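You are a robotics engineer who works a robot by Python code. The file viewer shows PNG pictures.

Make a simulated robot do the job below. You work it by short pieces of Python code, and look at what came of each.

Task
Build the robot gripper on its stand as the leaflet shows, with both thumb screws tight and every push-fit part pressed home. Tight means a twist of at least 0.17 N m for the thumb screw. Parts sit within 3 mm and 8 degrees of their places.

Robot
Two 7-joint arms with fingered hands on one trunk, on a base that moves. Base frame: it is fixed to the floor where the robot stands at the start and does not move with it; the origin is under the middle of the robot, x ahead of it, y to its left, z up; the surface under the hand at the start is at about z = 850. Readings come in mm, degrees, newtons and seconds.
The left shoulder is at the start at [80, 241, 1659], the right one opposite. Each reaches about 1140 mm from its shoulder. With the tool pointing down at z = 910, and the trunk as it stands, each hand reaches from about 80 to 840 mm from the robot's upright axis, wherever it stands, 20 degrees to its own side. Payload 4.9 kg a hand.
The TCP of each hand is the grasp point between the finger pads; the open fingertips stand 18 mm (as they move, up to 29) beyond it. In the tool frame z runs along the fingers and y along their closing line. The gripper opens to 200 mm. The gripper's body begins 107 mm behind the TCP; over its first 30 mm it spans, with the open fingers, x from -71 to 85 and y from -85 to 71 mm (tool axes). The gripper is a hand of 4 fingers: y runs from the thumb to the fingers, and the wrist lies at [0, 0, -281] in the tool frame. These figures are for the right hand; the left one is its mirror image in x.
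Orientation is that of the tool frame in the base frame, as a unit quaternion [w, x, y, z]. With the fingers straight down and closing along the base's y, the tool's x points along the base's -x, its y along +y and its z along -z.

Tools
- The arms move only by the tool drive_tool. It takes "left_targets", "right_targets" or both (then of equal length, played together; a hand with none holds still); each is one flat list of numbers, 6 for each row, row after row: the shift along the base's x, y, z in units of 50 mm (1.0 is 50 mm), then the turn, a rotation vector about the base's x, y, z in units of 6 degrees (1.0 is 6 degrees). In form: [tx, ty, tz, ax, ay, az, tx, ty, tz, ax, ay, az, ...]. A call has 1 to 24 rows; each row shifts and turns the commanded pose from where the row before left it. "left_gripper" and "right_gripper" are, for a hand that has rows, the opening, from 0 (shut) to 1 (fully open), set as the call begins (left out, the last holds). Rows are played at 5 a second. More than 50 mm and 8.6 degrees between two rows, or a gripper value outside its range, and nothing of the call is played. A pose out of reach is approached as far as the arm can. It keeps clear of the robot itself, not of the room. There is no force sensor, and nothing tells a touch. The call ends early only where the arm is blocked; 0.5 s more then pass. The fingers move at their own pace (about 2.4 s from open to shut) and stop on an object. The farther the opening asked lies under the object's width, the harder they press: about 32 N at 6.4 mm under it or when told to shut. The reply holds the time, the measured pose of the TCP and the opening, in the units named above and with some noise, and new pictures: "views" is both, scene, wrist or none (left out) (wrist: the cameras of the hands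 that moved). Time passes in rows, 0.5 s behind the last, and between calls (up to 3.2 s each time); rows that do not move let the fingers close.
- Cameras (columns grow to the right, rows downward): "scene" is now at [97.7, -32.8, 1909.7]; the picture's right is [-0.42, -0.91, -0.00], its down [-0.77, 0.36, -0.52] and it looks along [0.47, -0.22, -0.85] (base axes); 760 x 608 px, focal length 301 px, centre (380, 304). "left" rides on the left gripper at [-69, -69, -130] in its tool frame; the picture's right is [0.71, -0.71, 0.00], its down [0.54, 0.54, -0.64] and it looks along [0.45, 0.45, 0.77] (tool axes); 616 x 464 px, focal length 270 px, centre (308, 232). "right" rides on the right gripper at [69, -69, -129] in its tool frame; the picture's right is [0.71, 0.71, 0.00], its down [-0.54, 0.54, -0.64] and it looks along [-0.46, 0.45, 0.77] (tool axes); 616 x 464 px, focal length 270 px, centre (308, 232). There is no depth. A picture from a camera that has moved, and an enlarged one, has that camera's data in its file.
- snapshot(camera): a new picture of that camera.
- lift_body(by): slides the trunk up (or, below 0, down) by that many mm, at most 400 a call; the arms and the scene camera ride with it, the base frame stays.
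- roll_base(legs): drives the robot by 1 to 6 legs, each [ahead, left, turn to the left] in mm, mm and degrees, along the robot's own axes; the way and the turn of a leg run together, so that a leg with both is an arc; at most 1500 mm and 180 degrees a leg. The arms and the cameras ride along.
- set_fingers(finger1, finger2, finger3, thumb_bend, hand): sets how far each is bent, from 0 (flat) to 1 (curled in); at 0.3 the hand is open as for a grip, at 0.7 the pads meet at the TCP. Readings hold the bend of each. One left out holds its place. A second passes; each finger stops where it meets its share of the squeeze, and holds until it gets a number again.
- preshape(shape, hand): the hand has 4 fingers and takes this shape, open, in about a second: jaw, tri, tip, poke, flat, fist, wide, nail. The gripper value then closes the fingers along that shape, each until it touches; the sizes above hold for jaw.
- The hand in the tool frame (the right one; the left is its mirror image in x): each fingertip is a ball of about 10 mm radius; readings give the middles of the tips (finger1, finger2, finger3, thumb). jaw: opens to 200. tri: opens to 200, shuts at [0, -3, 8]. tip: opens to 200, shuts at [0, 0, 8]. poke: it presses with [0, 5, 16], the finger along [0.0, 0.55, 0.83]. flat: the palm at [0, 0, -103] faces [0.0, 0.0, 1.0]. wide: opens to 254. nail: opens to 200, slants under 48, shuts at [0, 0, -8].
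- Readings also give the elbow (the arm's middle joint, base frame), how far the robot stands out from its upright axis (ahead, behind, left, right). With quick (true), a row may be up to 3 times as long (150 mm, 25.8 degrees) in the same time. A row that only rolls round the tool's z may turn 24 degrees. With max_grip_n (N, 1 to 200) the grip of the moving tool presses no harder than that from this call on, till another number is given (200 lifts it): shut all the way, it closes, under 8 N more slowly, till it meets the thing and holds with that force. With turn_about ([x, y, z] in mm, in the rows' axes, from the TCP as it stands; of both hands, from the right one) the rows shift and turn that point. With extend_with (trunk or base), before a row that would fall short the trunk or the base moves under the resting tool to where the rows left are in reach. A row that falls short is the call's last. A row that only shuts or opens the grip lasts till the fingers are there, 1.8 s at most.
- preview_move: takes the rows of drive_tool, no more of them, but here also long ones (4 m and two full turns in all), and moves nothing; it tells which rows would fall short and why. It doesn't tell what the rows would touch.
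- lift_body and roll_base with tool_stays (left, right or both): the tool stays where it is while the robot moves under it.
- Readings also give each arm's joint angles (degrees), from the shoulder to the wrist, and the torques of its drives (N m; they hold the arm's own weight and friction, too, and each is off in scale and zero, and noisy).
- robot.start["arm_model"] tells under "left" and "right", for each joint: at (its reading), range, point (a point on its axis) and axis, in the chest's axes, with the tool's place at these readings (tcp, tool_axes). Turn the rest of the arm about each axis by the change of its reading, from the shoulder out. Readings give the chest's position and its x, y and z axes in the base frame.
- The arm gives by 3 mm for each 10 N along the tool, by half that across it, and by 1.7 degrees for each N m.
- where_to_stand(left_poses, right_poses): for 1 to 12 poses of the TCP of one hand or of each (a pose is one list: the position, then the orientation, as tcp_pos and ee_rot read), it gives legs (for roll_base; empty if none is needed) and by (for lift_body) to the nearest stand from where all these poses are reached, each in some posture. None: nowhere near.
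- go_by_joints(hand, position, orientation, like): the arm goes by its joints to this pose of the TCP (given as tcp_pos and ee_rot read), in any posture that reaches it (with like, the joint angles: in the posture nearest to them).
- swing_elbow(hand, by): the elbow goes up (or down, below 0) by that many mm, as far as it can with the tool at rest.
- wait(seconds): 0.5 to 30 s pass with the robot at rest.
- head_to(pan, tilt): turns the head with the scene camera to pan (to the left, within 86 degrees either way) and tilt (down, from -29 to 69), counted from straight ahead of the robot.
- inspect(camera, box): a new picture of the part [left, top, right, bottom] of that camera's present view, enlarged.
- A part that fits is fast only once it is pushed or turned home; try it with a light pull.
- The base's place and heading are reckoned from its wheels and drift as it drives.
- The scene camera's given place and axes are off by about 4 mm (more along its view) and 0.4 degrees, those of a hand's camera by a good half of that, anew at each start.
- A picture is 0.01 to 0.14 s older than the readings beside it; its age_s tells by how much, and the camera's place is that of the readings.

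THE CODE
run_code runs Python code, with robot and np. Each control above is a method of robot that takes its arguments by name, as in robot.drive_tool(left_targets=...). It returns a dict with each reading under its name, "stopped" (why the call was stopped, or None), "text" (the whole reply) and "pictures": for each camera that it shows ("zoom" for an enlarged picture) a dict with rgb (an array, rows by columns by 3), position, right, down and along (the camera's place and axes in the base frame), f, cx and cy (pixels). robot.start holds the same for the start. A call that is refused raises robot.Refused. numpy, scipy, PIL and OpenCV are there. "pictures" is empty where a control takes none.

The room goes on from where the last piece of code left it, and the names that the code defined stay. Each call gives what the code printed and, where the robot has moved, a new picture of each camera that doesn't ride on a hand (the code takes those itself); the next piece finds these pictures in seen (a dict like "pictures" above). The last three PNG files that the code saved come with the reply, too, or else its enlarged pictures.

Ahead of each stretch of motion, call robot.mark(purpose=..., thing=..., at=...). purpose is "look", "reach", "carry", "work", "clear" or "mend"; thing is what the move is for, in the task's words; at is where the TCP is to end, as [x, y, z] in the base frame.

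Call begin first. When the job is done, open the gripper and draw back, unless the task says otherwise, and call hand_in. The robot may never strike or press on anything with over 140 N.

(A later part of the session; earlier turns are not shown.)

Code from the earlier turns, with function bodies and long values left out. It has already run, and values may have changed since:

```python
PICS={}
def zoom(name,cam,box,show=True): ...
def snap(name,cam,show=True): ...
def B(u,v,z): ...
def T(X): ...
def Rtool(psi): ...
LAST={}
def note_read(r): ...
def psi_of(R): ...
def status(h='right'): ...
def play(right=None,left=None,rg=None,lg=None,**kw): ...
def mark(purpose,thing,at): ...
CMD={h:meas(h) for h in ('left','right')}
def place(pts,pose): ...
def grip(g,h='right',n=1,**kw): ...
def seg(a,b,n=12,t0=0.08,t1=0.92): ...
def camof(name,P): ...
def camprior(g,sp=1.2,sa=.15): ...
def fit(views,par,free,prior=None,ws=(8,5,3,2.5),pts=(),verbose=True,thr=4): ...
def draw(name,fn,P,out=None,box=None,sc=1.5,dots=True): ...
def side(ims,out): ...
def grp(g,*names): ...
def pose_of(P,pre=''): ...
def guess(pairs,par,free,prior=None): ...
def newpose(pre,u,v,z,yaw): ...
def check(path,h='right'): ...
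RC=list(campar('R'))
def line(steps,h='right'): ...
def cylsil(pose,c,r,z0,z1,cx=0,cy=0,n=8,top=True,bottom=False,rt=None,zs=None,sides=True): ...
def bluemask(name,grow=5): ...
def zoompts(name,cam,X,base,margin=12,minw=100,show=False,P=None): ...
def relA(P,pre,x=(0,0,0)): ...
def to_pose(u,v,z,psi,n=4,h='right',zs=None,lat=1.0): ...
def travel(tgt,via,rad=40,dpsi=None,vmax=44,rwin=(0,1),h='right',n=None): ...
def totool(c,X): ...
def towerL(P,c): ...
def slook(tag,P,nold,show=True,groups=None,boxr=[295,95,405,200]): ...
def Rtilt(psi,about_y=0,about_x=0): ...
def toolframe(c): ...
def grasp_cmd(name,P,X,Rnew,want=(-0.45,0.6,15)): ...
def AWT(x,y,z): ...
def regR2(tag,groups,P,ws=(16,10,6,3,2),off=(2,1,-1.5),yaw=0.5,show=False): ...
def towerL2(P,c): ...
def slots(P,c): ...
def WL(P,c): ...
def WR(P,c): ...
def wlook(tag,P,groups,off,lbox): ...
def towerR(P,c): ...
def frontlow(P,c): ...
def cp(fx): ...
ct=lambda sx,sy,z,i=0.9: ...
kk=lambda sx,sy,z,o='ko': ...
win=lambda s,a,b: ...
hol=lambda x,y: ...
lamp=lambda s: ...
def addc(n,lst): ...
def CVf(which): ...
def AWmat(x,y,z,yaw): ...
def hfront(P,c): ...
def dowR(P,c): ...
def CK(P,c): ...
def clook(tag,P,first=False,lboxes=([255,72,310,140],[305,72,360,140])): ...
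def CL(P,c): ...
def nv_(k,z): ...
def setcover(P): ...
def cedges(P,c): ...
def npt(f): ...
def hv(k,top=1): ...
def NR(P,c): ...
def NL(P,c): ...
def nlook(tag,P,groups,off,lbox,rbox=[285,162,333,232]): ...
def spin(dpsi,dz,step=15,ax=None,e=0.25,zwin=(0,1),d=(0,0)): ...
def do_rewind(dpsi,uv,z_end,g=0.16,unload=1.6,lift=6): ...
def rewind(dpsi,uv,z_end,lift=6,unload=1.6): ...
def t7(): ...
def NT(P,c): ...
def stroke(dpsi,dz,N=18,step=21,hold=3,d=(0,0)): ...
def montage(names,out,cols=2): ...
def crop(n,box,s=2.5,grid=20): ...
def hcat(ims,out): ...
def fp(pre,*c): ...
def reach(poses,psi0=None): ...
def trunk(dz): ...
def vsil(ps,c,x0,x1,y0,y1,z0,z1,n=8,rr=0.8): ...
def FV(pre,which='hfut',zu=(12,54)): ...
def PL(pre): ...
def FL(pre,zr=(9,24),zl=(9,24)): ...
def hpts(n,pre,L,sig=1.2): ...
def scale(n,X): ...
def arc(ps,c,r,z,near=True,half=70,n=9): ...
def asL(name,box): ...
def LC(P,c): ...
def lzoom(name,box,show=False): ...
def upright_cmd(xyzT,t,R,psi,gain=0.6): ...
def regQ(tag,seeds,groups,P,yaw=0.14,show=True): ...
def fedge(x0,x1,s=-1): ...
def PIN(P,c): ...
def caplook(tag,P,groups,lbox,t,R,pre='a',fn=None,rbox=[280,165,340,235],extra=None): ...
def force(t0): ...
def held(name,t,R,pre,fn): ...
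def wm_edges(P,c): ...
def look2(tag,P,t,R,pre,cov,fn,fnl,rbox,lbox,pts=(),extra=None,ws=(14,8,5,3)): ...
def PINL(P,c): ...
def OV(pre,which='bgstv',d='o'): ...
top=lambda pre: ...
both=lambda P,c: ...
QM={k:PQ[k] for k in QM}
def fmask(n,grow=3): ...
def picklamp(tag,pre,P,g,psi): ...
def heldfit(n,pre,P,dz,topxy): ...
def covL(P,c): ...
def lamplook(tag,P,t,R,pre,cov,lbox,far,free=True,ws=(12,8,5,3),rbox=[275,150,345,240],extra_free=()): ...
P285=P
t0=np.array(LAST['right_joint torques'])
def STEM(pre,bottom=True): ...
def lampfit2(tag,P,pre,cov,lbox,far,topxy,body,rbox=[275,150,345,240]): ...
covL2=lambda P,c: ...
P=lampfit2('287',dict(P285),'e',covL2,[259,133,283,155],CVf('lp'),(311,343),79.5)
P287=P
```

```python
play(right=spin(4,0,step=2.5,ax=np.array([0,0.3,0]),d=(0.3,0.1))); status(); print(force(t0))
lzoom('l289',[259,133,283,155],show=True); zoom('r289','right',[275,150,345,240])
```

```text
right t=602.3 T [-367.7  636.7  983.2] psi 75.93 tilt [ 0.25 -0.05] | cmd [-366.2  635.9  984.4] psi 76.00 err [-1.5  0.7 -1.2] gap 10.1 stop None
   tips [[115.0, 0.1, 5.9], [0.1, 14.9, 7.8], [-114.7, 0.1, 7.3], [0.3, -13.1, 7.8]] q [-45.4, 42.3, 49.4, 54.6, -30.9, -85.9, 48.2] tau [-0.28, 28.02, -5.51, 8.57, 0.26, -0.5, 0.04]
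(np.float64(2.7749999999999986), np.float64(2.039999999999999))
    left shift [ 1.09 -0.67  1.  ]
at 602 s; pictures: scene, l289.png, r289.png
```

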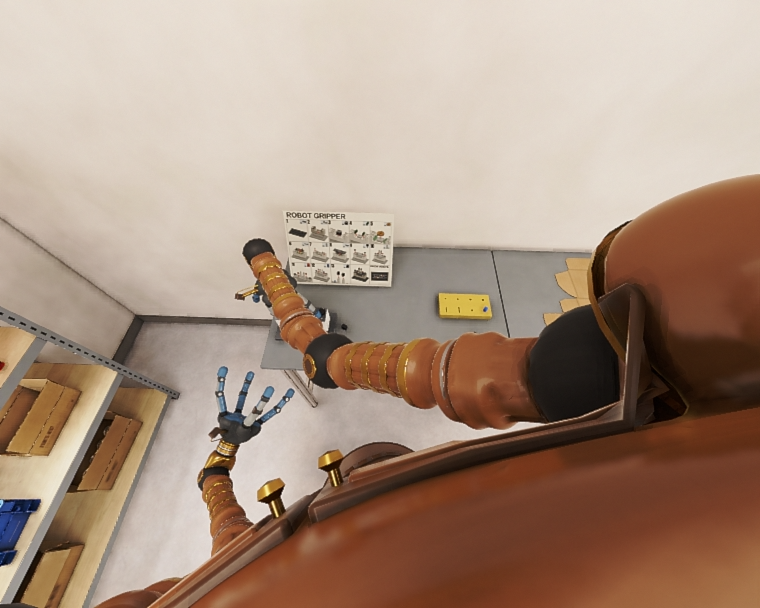

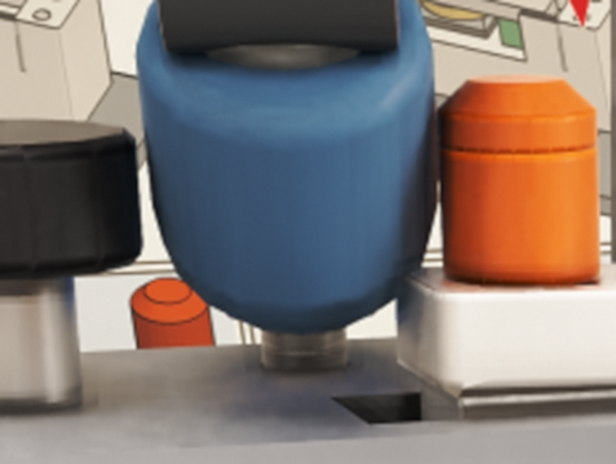

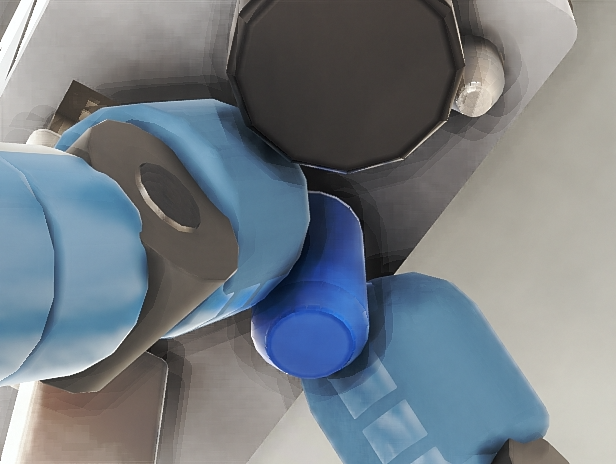

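```python
montage(['l126','l128','l129','l130','l141','l142'],'m290')
P=lampfit2('290',dict(P287),'e',covL2,[259,133,283,155],CVf('lp'),(310,346),79.4); P290=P
```

```text
left shift [ 1.09 -0.67  1.  ]
guess {'erx': 0.78, 'ery': -1.32} rms 0.00
R_x=-0.12(0.28), R_y=-2.17(0.20), R_z=-1.39(0.30), R_a=-0.04(0.08), R_b=0.02(0.08), R_c=-0.00(0.04), eu=-366.53(0.06), ev=639.76(0.15), ez=958.30(0.17), erx=0.44(0.41), ery=-0.89(0.32)
    ['r290 17/32 med 0.24', 'r290h 16/16 med 0.22', 'r290 31/44 med 0.76', 'l290 9/10 med 0.54']
stem end [-49.53  13.9   73.86] body [-49.61  13.85  79.4 ] top [-49.97  13.67 102.4 ]
at 602 s; pictures: m290.png, a290.png
```

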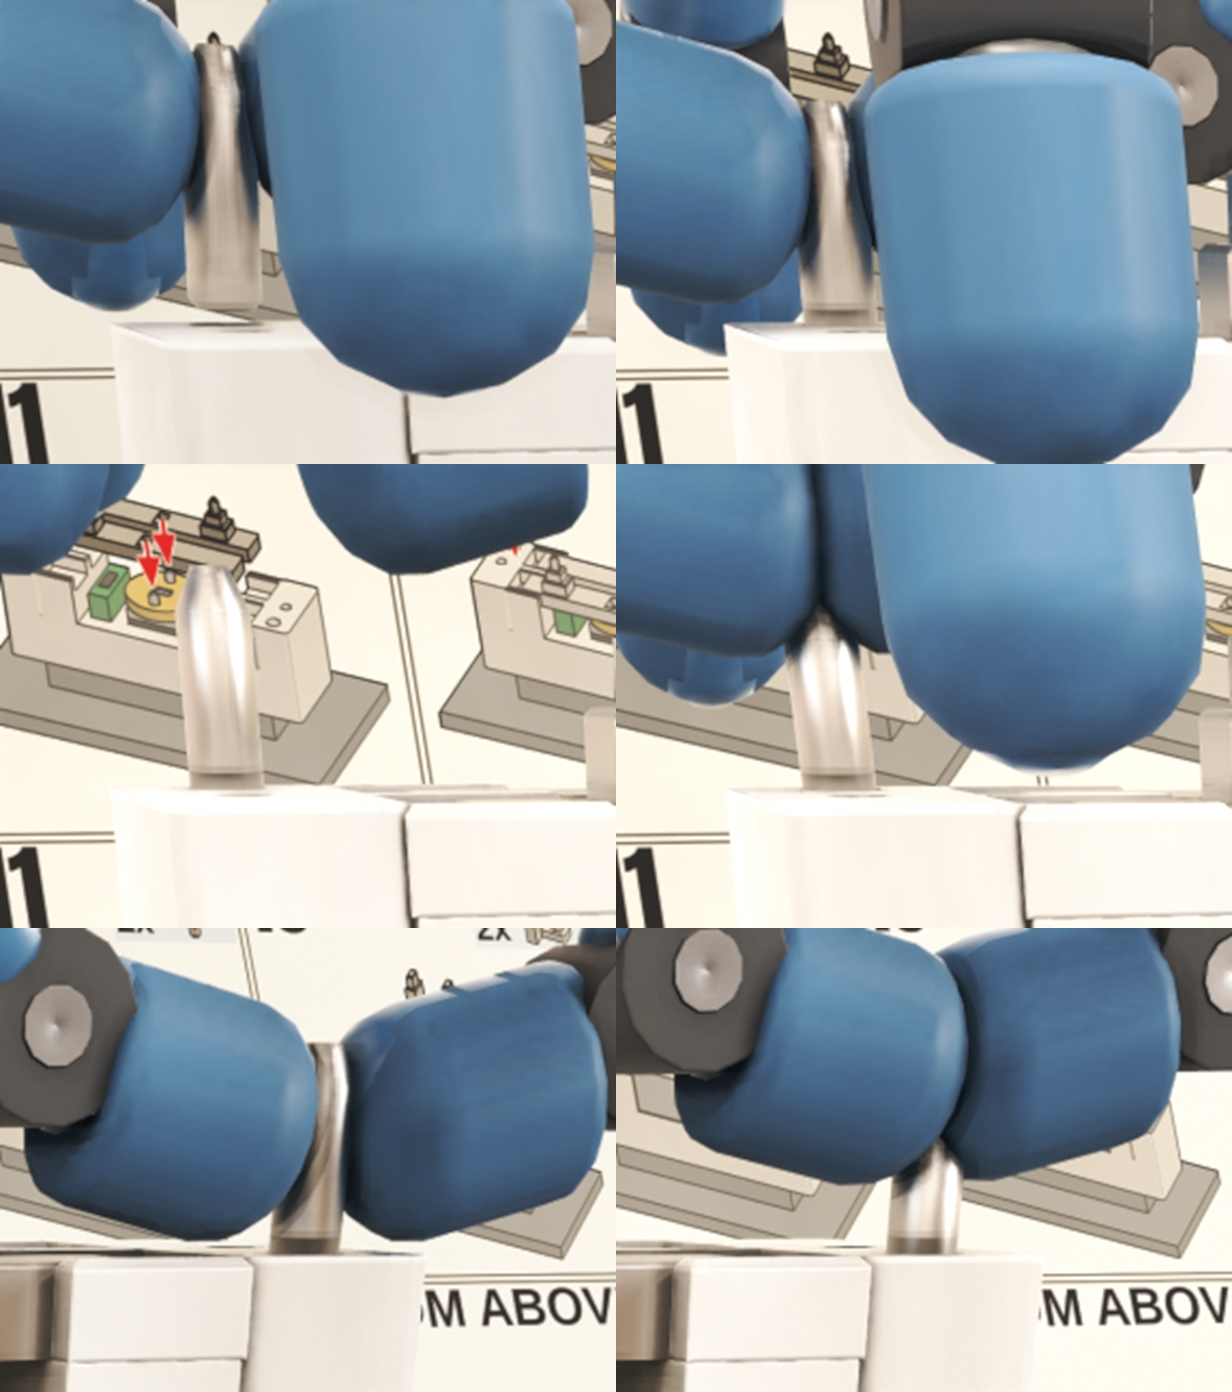

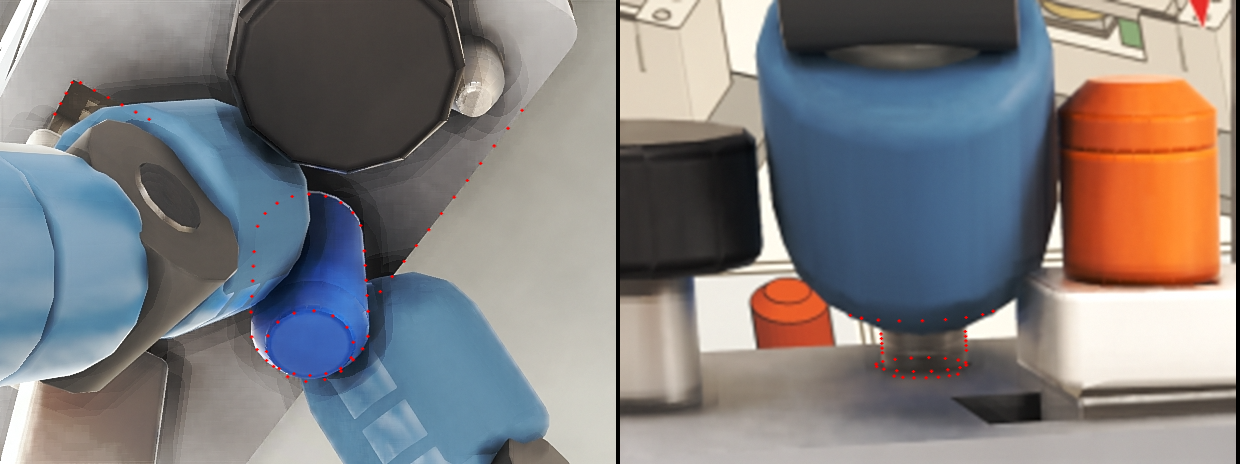

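```python
play(right=line([(0,0,0),(0,0,0),(0.1,0,-0.7),(0.1,0,-0.7),(0.1,0,-0.5)]),rg=0,max_grip_n=16); status(); print(force(t0))
lzoom('l291',[259,133,283,155],show=True); zoom('r291','right',[275,150,345,240])
```

```text
right t=603.4 T [-368.   636.2  981.9] psi 75.77 tilt [ 0.25 -0.05] | cmd [-365.9  635.9  982.5] psi 76.00 err [-2.1  0.2 -0.6] gap 10.3 stop None
   tips [[116.1, 0.3, 5.9], [0.2, 13.8, 7.8], [-116.3, -0.3, 6.1], [-0.2, -12.2, 7.0]] q [-45.4, 42.3, 49.4, 54.5, -30.8, -85.8, 48.2] tau [0.0, 27.65, -5.01, 7.54, -0.03, -0.49, -0.07]
(np.float64(5.349999999999999), np.float64(2.41))
    left shift [ 0.47 -0.12  1.  ]
at 603 s; pictures: scene, l291.png, r291.png
```

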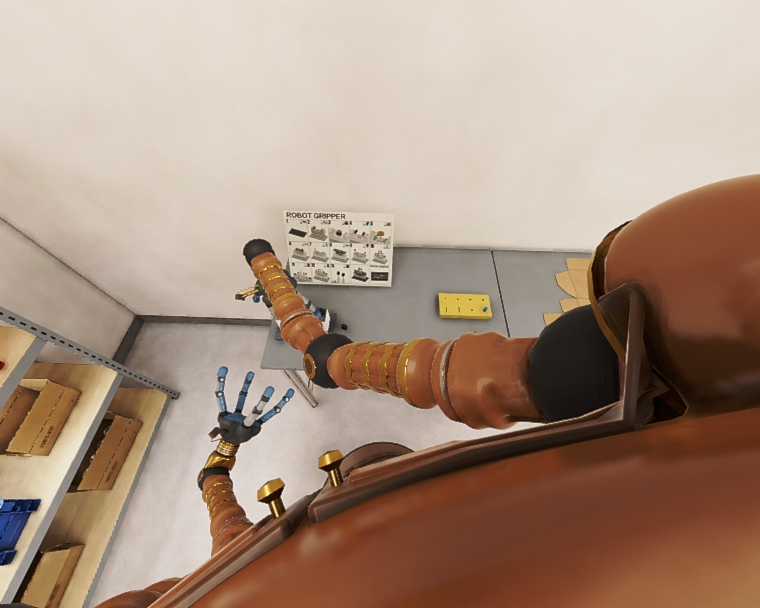

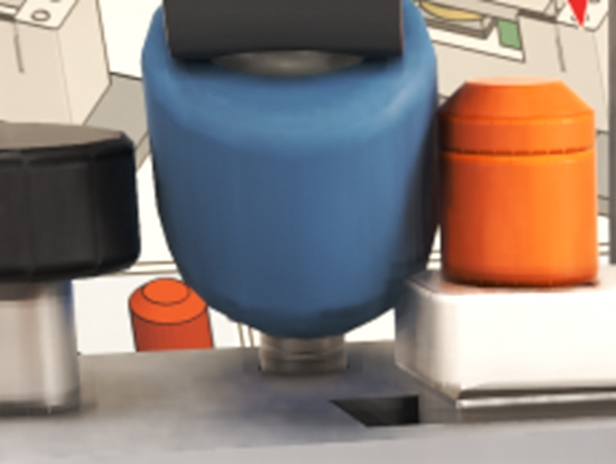

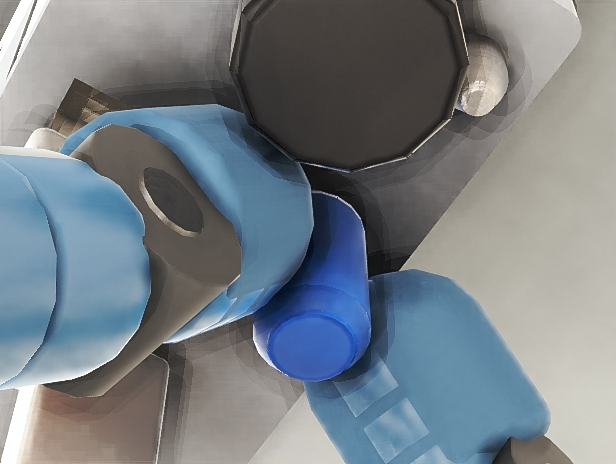

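```python
play(right=line([(0,0,0),(0.15,0,-0.8),(0.15,0,-0.8),(0.1,0,-0.6)]),rg=0,max_grip_n=22); status(); print(force(t0))
lzoom('l292',[259,133,283,155],show=True); zoom('r292','right',[275,150,345,240])
```

```text
right t=604.5 T [-366.4  637.4  979.1] psi 75.77 tilt [ 0.25 -0.05] | cmd [-365.5  635.9  980.3] psi 76.00 err [-0.9  1.5 -1.2] gap 10.6 stop None
   tips [[116.1, 0.3, 5.9], [0.2, 13.8, 7.8], [-116.3, -0.3, 6.1], [0.5, -12.5, 6.9]] q [-45.2, 42.3, 49.4, 54.1, -30.8, -85.6, 48.4] tau [0.19, 26.21, -4.64, 6.88, -0.06, -0.32, -0.04]
(np.float64(6.999999999999999), np.float64(3.849999999999998))
    left shift [ 0.58 -0.26  1.  ]
at 605 s; pictures: scene, l292.png, r292.png
```

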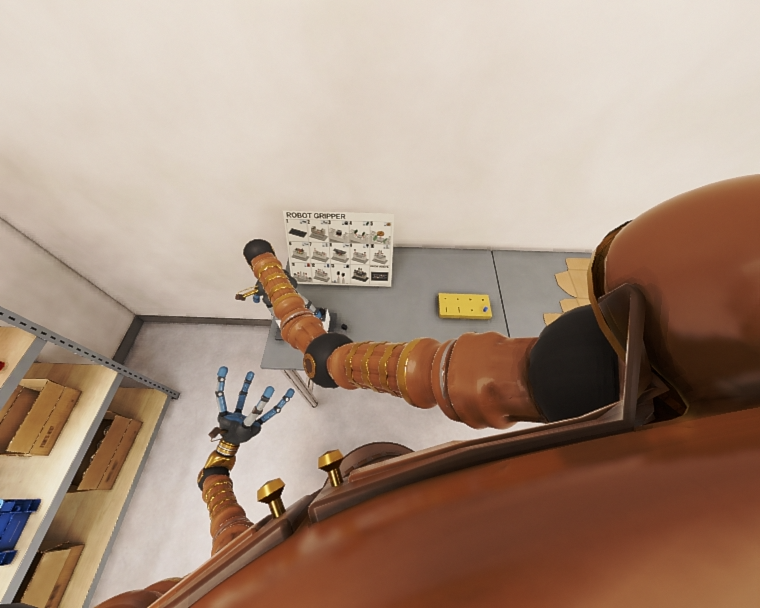

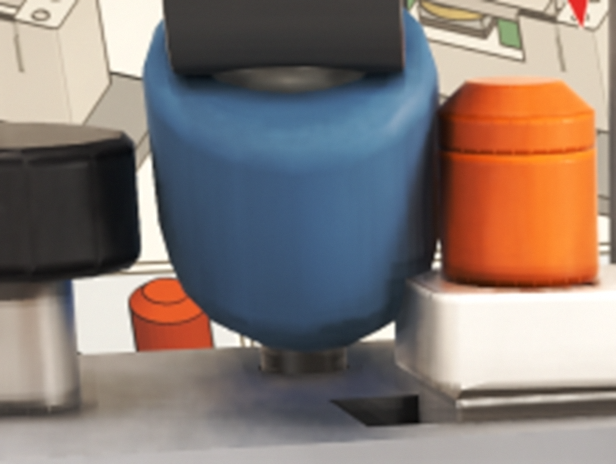

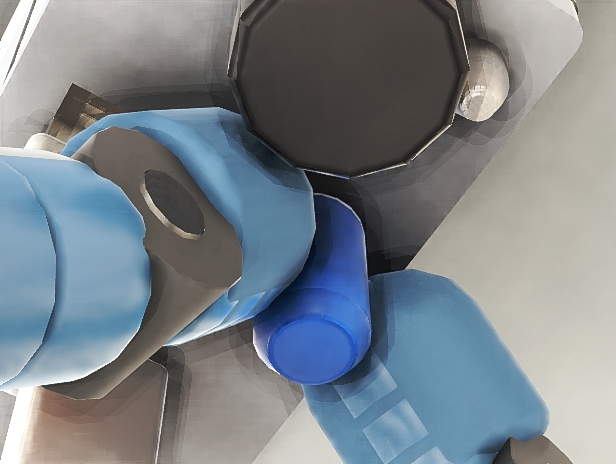

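```python
play(right=line([(-0.3,0,1.2),(-0.3,0,1.3)])); status(); print(force(t0))
c0=CMD['right']; e=T(c0[0]); print(e)
play(right=[c0]+line([(0,0,0),(0,0,0.5),(0,0,3),(0,0,7),(0,0,8),(0,0,5),(0,0,2)]),rg=0.105); status()
lzoom('l293',[252,112,296,158],show=True); zoom('r293','right',[275,140,345,230])
```

```text
right t=605.1 T [-366.8  637.6  979.3] psi 75.77 tilt [ 0.25 -0.05] | cmd [-366.1  635.9  982.8] psi 76.00 err [-0.7  1.6 -3.5] gap 10.6 stop None
   tips [[116.1, 0.3, 5.9], [0.2, 13.8, 7.8], [-116.3, -0.3, 6.1], [0.5, -12.5, 6.9]] q [-45.2, 42.4, 49.4, 54.1, -30.8, -85.6, 48.4] tau [-0.39, 28.38, -5.53, 7.94, 0.18, -0.2, -0.05]
(np.float64(4.349999999999998), np.float64(1.6799999999999997))
[-366.148209    635.91355092  982.76997344]
right t=608.0 T [-367.8  636.  1005.5] psi 75.93 tilt [ 0.18 -0.14] | cmd [-366.1  635.9 1008.3] psi 76.00 err [-1.7  0.1 -2.8] gap 20.3 stop None
   tips [[144.8, 0.4, -11.8], [-0.2, 20.8, 8.2], [-142.1, 0.2, -8.7], [-0.9, -19.9, 7.8]] q [-46.4, 42.3, 49.1, 58.2, -30.5, -89.2, 47.5] tau [0.15, 30.59, -6.17, 9.66, -0.18, -0.27, 0.01]
    left shift [ 1.46 -0.48  1.  ]
at 608 s; pictures: scene, l293.png, r293.png
```

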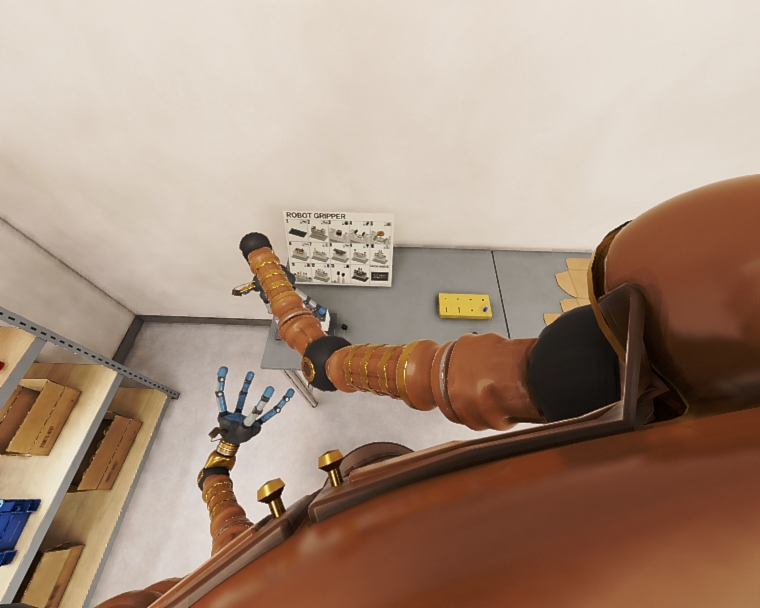

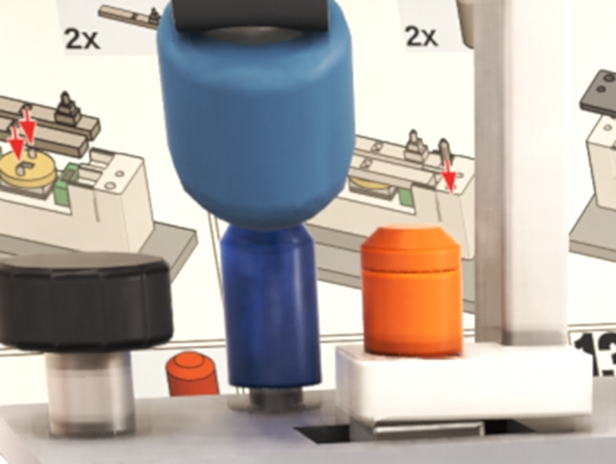

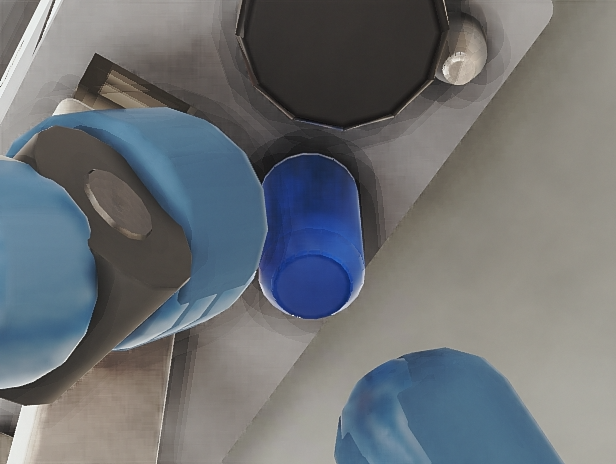

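```python
fmask('r293'); grp('R','r293'); P=dict(P290); P.update(ez=878.9+77.9,erx=0.,ery=0.)
P=guess([('r293',311,286,top('e'))],P,['eu','ev']); P=fit([('r293',OV('e','bStv','q'))],P,['eu','ev','ez'],prior={'ez':(P['ez'],1.5)},ws=(6,4,3))
w=totool(camof('r293',P),place((0,0,23),pose_of(P,'e'))); print(w.round(2))
d=T(Rtool(76)@np.array([w[0]+0.3,w[1]-0.2,0])); print(d)
if w[2]>23.3:
    play(right=line([(d[0]/2,d[1]/2,0),(d[0]/2,d[1]/2,0),(0,0,0)]),rg=0,max_grip_n=20); status(); t0=np.array(LAST['right_joint torques'])
    play(right=line([(0,0,-2),(0,0,-2),(0,0,-1.8),(0.1,0,-1.6),(0.2,0,-1.4),(0.2,0,-1.0)])); status(); print(force(t0))
    lzoom('l294',[252,112,296,158],show=True); zoom('r294','right',[275,140,345,230])
```

```text
guess {'eu': -368.42, 'ev': 640.06} rms 0.00
eu=-369.03(0.28), ev=639.64(0.19), ez=958.23(0.56)
    ['r293 37/44 med 0.83']
[ 0.63  0.71 24.78]
[-0.7775304   0.71564325  0.        ]
right t=609.7 T [-368.1  637.1 1004.9] psi 75.93 tilt [ 0.18 -0.14] | cmd [-366.9  636.6 1008.3] psi 76.00 err [-1.1  0.5 -3.4] gap 0.1 stop None
   tips [[131.2, 0.2, -2.5], [0.0, 6.6, 7.9], [-128.5, 0.0, -0.4], [0.1, -5.6, 8.5]] q [-46.2, 42.4, 49.1, 57.9, -30.6, -89.1, 47.6] tau [-0.02, 29.83, -6.21, 10.03, -0.12, -0.14, -0.02]
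right t=611.1 T [-369.1  637.1 1001.3] psi 75.93 tilt [0.16 0.02] | cmd [-366.4  636.6  998.5] psi 76.00 err [-2.6  0.5  2.8] gap 0.1 stop None
   tips [[115.7, 0.0, 6.5], [0.0, 6.6, 7.9], [-115.8, -0.3, 6.1], [0.1, -5.6, 8.5]] q [-45.9, 42.4, 48.9, 56.8, -30.7, -88.0, 47.9] tau [-1.46, 25.48, -4.45, 7.03, 0.41, -0.37, -0.03]
(np.float64(7.499999999999997), np.float64(4.349999999999998))
    left shift [ 0.48 -0.24  1.  ]
at 611 s; pictures: scene, l294.png, r294.png
```

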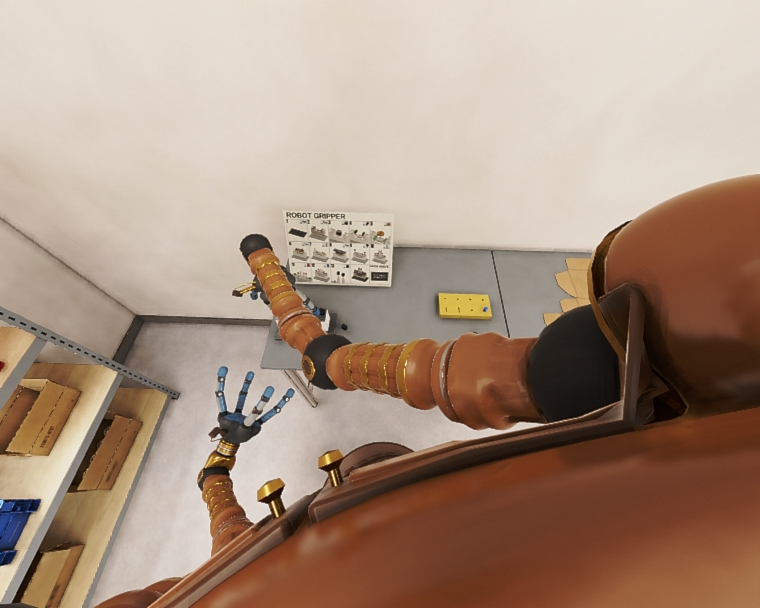

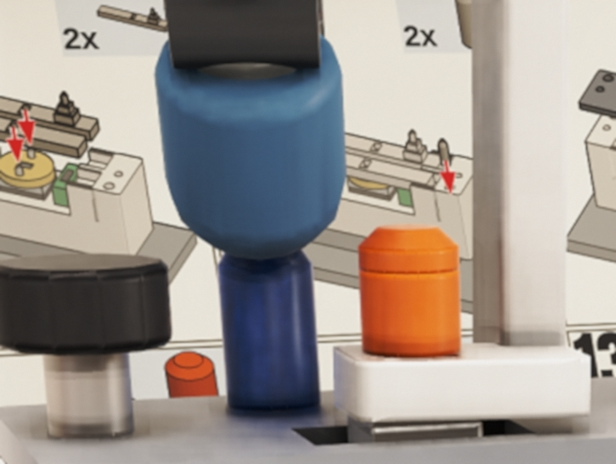

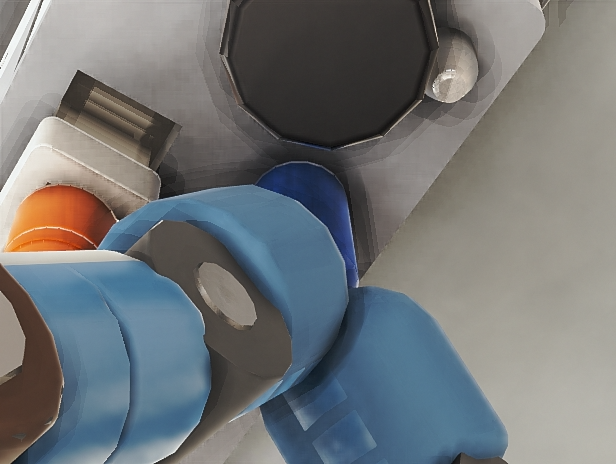

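```python
play(right=line([(0.6,-0.15,-1.6),(0.6,-0.15,-1.6),(0.5,-0.1,-1.4),(0.3,0,-1.0)])); status(); print(force(t0))
lzoom('l295',[252,112,296,158],show=True); zoom('r295','right',[275,140,345,230])
```

```text
right t=612.2 T [-366.4  639.1  999.4] psi 75.93 tilt [-0.09  0.07] | cmd [-364.4  636.2  992.9] psi 76.00 err [-2.   2.9  6.5] gap 0.1 stop None
   tips [[115.7, 0.0, 6.5], [0.6, 6.1, 6.6], [-115.8, -0.3, 6.1], [-0.2, -7.4, 8.6]] q [-45.7, 42.3, 48.9, 56.8, -30.4, -87.7, 47.7] tau [-0.99, 18.74, -2.09, 3.22, 0.2, -0.52, -0.05]
(np.float64(17.024999999999995), np.float64(11.09))
    left shift [-0.37  0.49  1.  ]
at 612 s; pictures: scene, l295.png, r295.png
```

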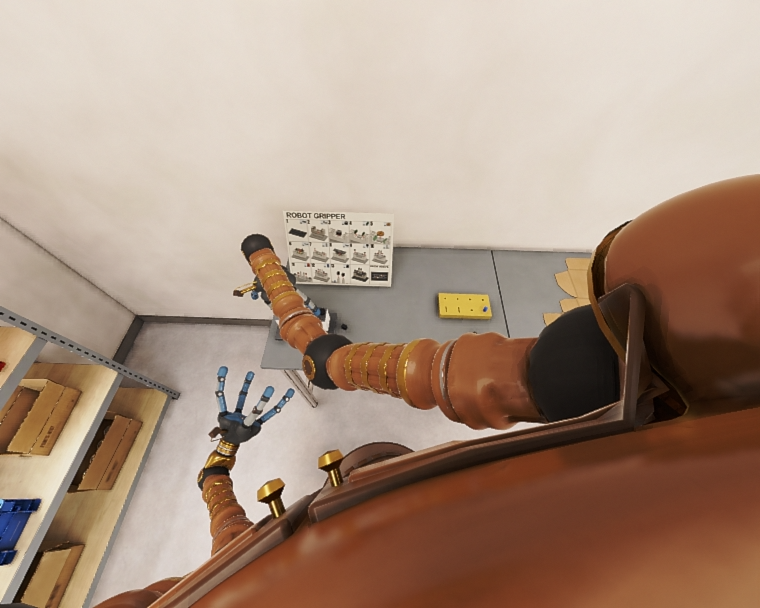

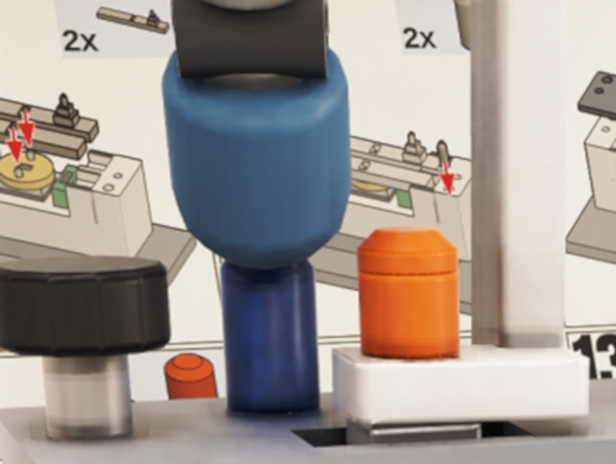

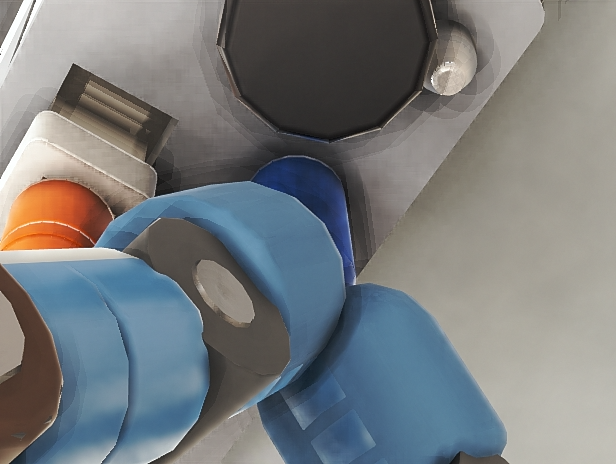

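```python
play(right=line([(-0.6,0.1,3.5),(-0.7,0.1,4),(-0.5,0,3),(-0.1,0,1.5)])); status()
c0=CMD['right']; play(right=[c0,c0]+to_pose(-366.4,636.2,985.9,76,n=4),rg=0.105); status(); t1=np.array(LAST['right_joint torques'])
grip(0,n=3,max_grip_n=12); status(); print(force(t1))
lzoom('l296b',[259,133,283,155],show=True)
play(right=line([(0,0,0.9),(0,0,0.9)])); status(); print(force(t1))
lzoom('l296c',[259,133,283,155],show=True); zoom('r296','right',[275,150,345,240])
```

```text
right t=613.3 T [-367.2  637.1 1003.5] psi 75.93 tilt [ 0.11 -0.23] | cmd [-366.3  636.4 1004.9] psi 76.00 err [-0.9  0.7 -1.4] gap 0.1 stop None
   tips [[115.7, 0.0, 6.5], [-0.4, 7.1, 7.5], [-115.8, -0.3, 6.1], [-0.3, -6.2, 8.3]] q [-46.1, 42.3, 48.9, 57.6, -30.3, -88.8, 47.7] tau [-0.08, 29.76, -5.95, 9.7, -0.08, -0.22, -0.02]
right t=615.5 T [-368.2  638.2  984.3] psi 75.77 tilt [0.16 0.02] | cmd [-366.4  636.2  985.9] psi 76.00 err [-1.8  2.  -1.6] gap 20.6 stop None
   tips [[142.9, -0.1, -11.3], [0.5, 20.2, 7.5], [-144.7, -0.2, -11.5], [0.2, -20.0, 7.6]] q [-45.1, 42.1, 48.6, 54.6, -30.3, -86.1, 48.6] tau [0.05, 30.1, -5.87, 9.45, -0.13, -0.15, -0.05]
right t=617.2 T [-367.9  637.8  983.8] psi 75.77 tilt [ 0.41 -0.04] | cmd [-366.4  636.2  985.9] psi 76.00 err [-1.5  1.6 -2.1] gap 10.5 stop None
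   tips [[127.2, -0.4, 0.9], [0.0, 13.7, 8.0], [-131.5, -0.5, -0.8], [0.3, -12.9, 8.3]] q [-45.2, 42.1, 48.5, 54.5, -30.5, -86.1, 48.8] tau [0.02, 31.74, -6.31, 10.0, -0.08, -0.15, -0.12]
(np.float64(-1.3750000000000018), np.float64(-1.639999999999997))
    left shift [ 1.25 -0.2   1.  ]
right t=618.1 T [-366.6  635.4  984.5] psi 75.52 tilt [0.23 0.11] | cmd [-366.4  636.2  987.7] psi 76.00 err [-0.2 -0.8 -3.2] gap 10.5 stop None
   tips [[123.6, -0.6, 2.7], [0.0, 13.7, 8.0], [-125.3, -1.4, 2.3], [0.3, -12.9, 8.3]] q [-45.4, 41.9, 48.6, 55.1, -30.3, -86.2, 48.8] tau [0.37, 32.38, -6.73, 11.95, -0.35, -0.16, -0.22]
(np.float64(-6.25), np.float64(-2.280000000000001))
    left shift [ 3.7  -0.33  1.  ]
at 618 s; pictures: scene, l296b.png, l296c.png, r296.png
```

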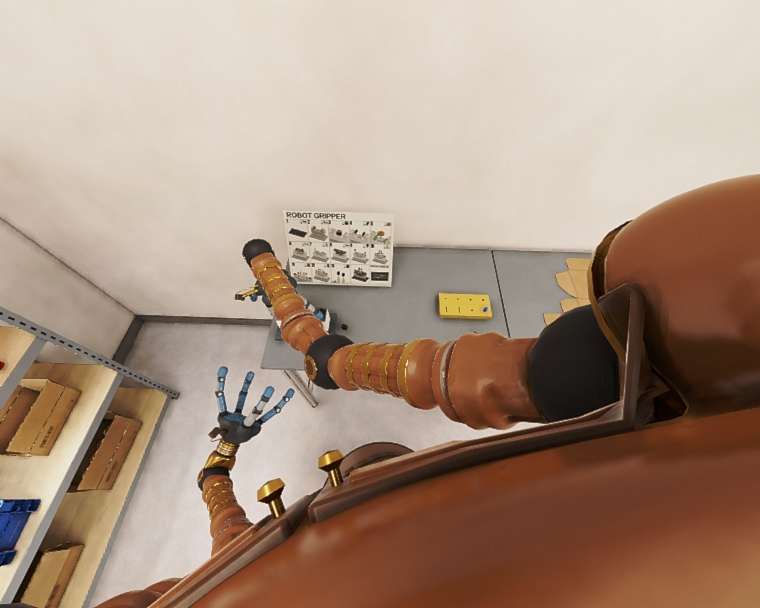

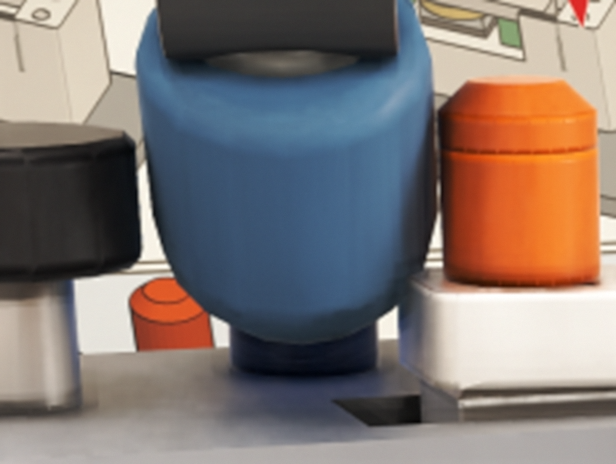

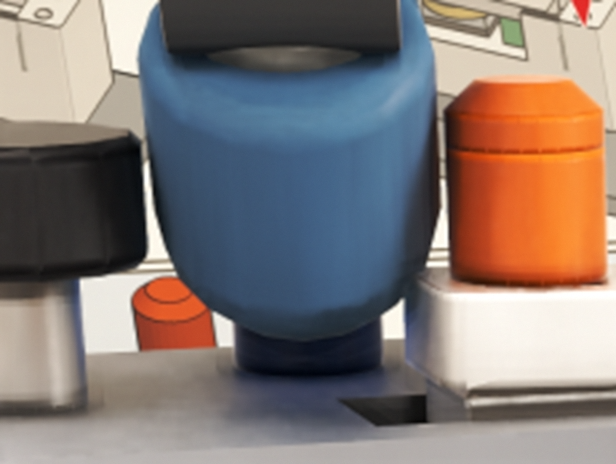

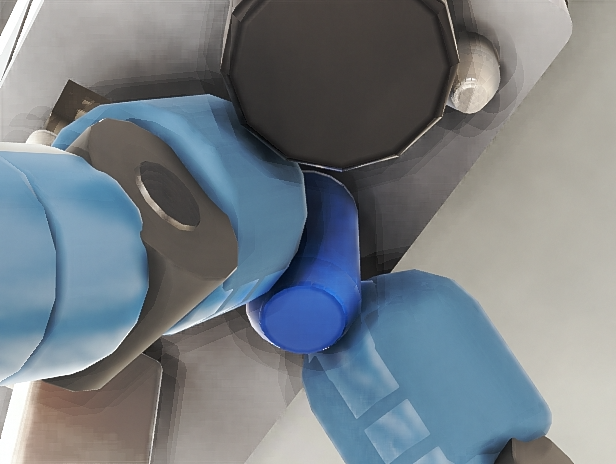

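```python
mark('clear','lamp',(-366,636,1056))
play(right=line([(0,0,-1),(0,0,0),(0,0,0.5),(0,0,5),(0,0,13),(0,0,18),(0,1,18),(1,2,11),(3,2,5)]),rg=0.115); status()
lzoom('l297',[240,70,385,180],show=True)
path=travel((B(376.3,705.8,928),Rtool(74)),via=[(-320,650,1064),(-170,668,1056),(100,695,1000),(362,705,958)],rad=35,vmax=44,rwin=(0.2,0.85)); check(path)
mark('reach','lamp',(376.3,705.8,901)); play(right=path,rg=0.135); status()
zoom('r297','right',[280,140,340,215])
```

```text
right t=620.3 T [-363.6  641.4 1055.9] psi 75.93 tilt [0.07 0.09] | cmd [-362.4  641.2 1057.2] psi 76.00 err [-1.2  0.2 -1.3] gap 23.2 stop None
   tips [[146.9, 0.0, -14.2], [0.0, 20.6, 8.4], [-144.3, -0.2, -10.5], [0.5, -21.2, 7.9]] q [-47.9, 42.9, 49.1, 65.0, -31.2, -95.3, 45.5] tau [0.34, 30.18, -7.13, 9.7, -0.2, -0.2, 0.02]
    left shift [2.4  0.06 1.  ]
rows 22 q end [  3.  23.  64.  81. -20. -91. -22.] min margin [ 59.  82.  82.  50. 133.   9. 127.] max step 5.9 leaf 143.0
right t=625.9 T [375.2 706.3 925. ] psi 74.03 tilt [0.16 0.02] | cmd [376.3 705.8 928. ] psi 74.00 err [-1.1  0.5 -3. ] gap 25.6 stop None
   tips [[146.3, -0.2, -14.3], [0.5, 23.2, 8.0], [-144.3, -0.2, -10.5], [0.5, -23.0, 7.8]] q [2.8, 22.0, 62.7, 81.0, -19.5, -91.3, -21.2] tau [0.63, 18.12, -4.55, 10.8, -0.22, -0.22, -0.08]
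at 626 s; pictures: scene, l297.png, r297.png
```

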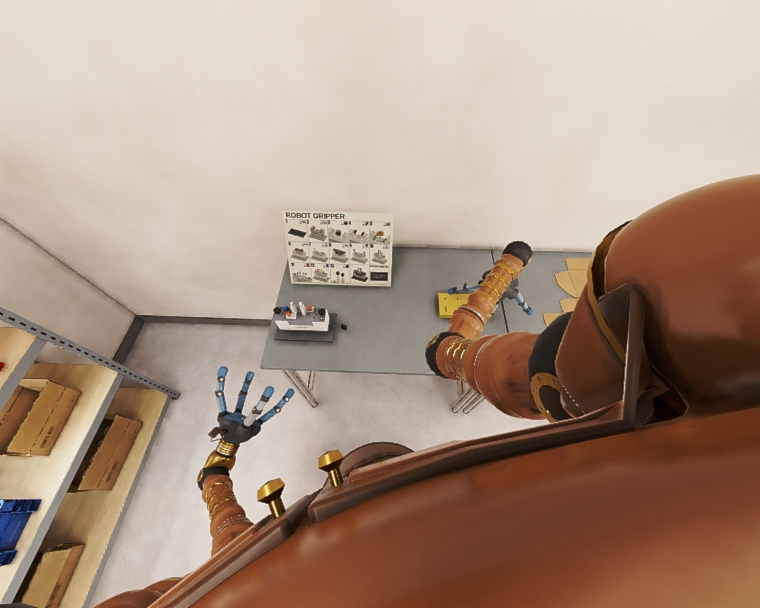

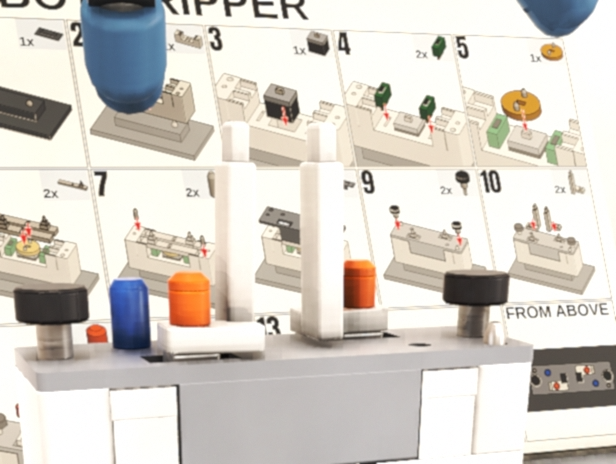

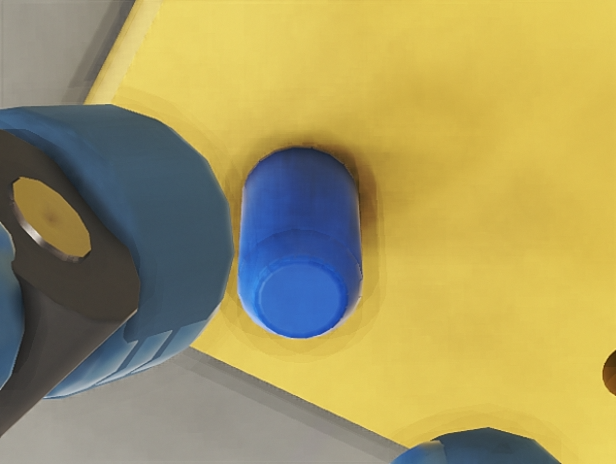

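```python
fmask('r297'); P=dict(QM); P.update(newpose('f',373.9,707.1,871.5,0))
P=guess([('r297',302,297,top('f'))],P,['fu','fv'])
P=fit([('r297',OV('f','bStv','q'))],P,['fu','fv','fz'],prior={'fz':(871.5,1)},ws=(6,4,3))
X=place((0,0,15.3),pose_of(P,'f')); print(totool(PICS['r297'],X).round(2)); g=grasp_cmd('r297',P,X,Rtool(74),want=(-0.3,0.0,12.8)); print(g)
play(right=to_pose(g[0],g[1],g[2]+0.3,74,n=5,lat=0.6)); status()
zoom('r298','right',[280,165,340,240],show=False); fmask('r298')
P=fit([('r298',OV('f','bStv','q'))],P,['fu','fv','fz'],prior={'fz':(871.5,1.2)},ws=(20,12,6,3)); side([draw('r298',OV('f','bstv','q'),P,sc=1)],'a298')
w=totool(PICS['r298'],place((0,0,15.3),pose_of(P,'f'))); print(w.round(2)); P298=P
if abs(w[0]+0.3)<0.9 and abs(w[1])<2 and 10.5<w[2]<14.0:
    grip(0,n=3,max_grip_n=16); status(); zoom('r298b','right',[280,165,340,240])
    r=robot.set_fingers(finger1=0,finger3=0,hand='right'); note_read(r); status(); zoom('r298c','right',[280,165,340,240])
```

```text
guess {'fu': 372.55, 'fv': 706.87} rms 0.00
fu=372.97(0.21), fv=706.86(0.12), fz=871.53(0.43)
    ['r297 39/44 med 0.56']
[ 0.43 -0.73 40.2 ]
[375.52918137 705.32597861 900.63825094]
right t=627.3 T [374.4 705.1 899.3] psi 74.03 tilt [0.16 0.02] | cmd [375.5 705.3 900.9] psi 74.00 err [-1.1 -0.2 -1.6] gap 25.6 stop None
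   tips [[146.3, -0.2, -14.3], [0.5, 23.2, 8.0], [-144.3, -0.2, -10.5], [0.5, -23.0, 7.8]] q [3.9, 21.9, 62.4, 77.1, -19.3, -87.6, -20.7] tau [-0.51, 18.24, -4.36, 11.2, -0.1, -0.24, -0.01]
fu=372.58(0.19), fv=706.01(0.11), fz=872.41(0.34)
    ['r298 42/44 med 0.46']
[ 0.5  -0.42 12.11]
right t=629.2 T [374.6 704.8 898.7] psi 74.03 tilt [0.16 0.02] | cmd [375.5 705.3 900.9] psi 74.00 err [-1.  -0.6 -2.2] gap 9.4 stop None
   tips [[125.2, 0.2, 1.1], [1.5, 14.1, 7.3], [-126.0, 0.0, 3.3], [-0.2, -13.2, 6.6]] q [3.8, 21.9, 62.4, 77.1, -19.3, -87.6, -20.6] tau [-0.09, 18.07, -4.57, 10.85, -0.18, -0.19, -0.03]
right t=630.2 T [374.6 704.8 898.7] psi 74.03 tilt [0.16 0.02] | cmd [375.5 705.3 900.9] psi 74.00 err [-1.  -0.6 -2.2] gap 118.6 stop None
   tips [[132.8, -0.1, -5.0], [1.5, 14.1, 7.3], [-126.1, 0.5, 1.3], [-0.2, -13.2, 6.6]] q [3.8, 21.9, 62.4, 77.1, -19.3, -87.6, -20.6] tau [-0.02, 17.85, -4.47, 10.96, -0.16, -0.2, -0.01]
at 630 s; pictures: scene, a298.png, r298b.png, r298c.png
```

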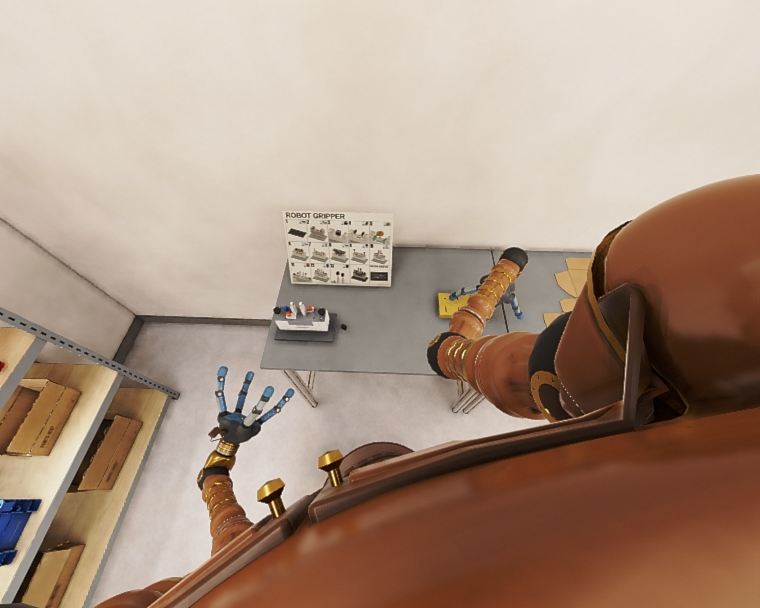

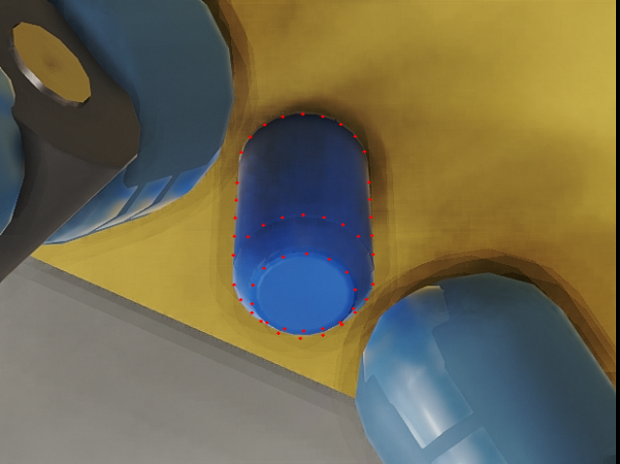

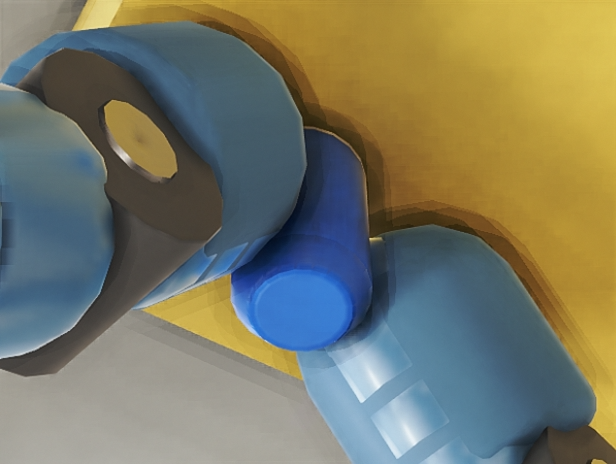

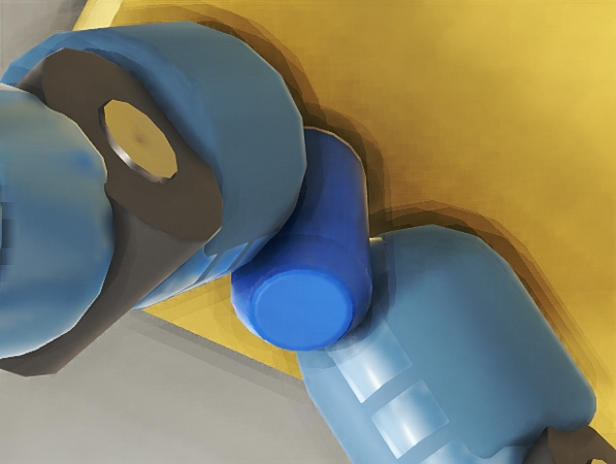

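```python
mark('carry','lamp',(-265.5,609.5,993)); play(right=line([(0,0,2),(0,0,5),(0,0,7),(0,0,7),(0,0,4)])); status()
zoom('r299','right',[280,165,340,240],show=False); fmask('r299')
dz=T(np.array(PICS['r299']['position']))[2]-T(np.array(PICS['r298']['position']))[2]+1.5
tF,RF=heldfit('r299','f',P298,dz,(302,308))
tgt=upright_cmd(AWT(50,-13.54,88.0)+[1.0,-1.6,0],tF,RF,75,gain=0.3); e=T(tgt[0]); print(e)
path=travel(tgt,via=[(365,704,975),(50,660,1030),(-130,630,1052),(e[0]+4,e[1],1052),(e[0],e[1],1030)],rad=24,n=22); check(path); a=np.array([np.r_[T(p),psi_of(R)] for p,R in path]); print(a.round(0)[-11:],np.linalg.norm(np.diff(a[:,:3],axis=0),axis=1).max())
```

```text
right t=631.5 T [374.7 706.  923.4] psi 74.03 tilt [0.16 0.02] | cmd [375.5 705.3 925.9] psi 74.00 err [-0.8  0.6 -2.5] gap 119.8 stop None
   tips [[132.5, 0.7, -5.5], [1.5, 14.1, 7.3], [-126.1, 0.5, 1.3], [-0.2, -13.2, 6.6]] q [2.3, 22.2, 63.5, 80.9, -19.8, -90.9, -21.4] tau [0.51, 18.13, -4.87, 10.76, -0.26, -0.29, -0.09]
guess {'fu': 372.32, 'fv': 705.55} rms 0.00
fu=372.76(0.27), fv=705.71(0.22), fz=898.56(0.46), frx=0.40(0.32), fry=-0.46(0.31)
    ['r299 25/44 med 0.35']
[-2.000e-01 -1.000e-02  2.558e+01] [ 0.003 -0.007 -1.   ]
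[-266.06988168  608.93709319  992.48156768]
rows 22 q end [-53.  29.  52.  78. -22. -97.  44.] min margin [ 53.  78.  82.  43. 141.   5. 128.] max step 6.5 leaf 170.8
[[   6.  653. 1035.   75.]
 [ -35.  646. 1040.   75.]
 [ -75.  639. 1045.   75.]
 [-116.  632. 1050.   75.]
 [-157.  626. 1052.   75.]
 [-198.  619. 1052.   75.]
 [-237.  613. 1052.   75.]
 [-264.  609. 1041.   75.]
 [-266.  609. 1018.   75.]
 [-266.  609. 1001.   75.]
 [-266.  609.  992.   75.]] 41.656019462651386
at 632 s; pictures: scene, hr299.png
```

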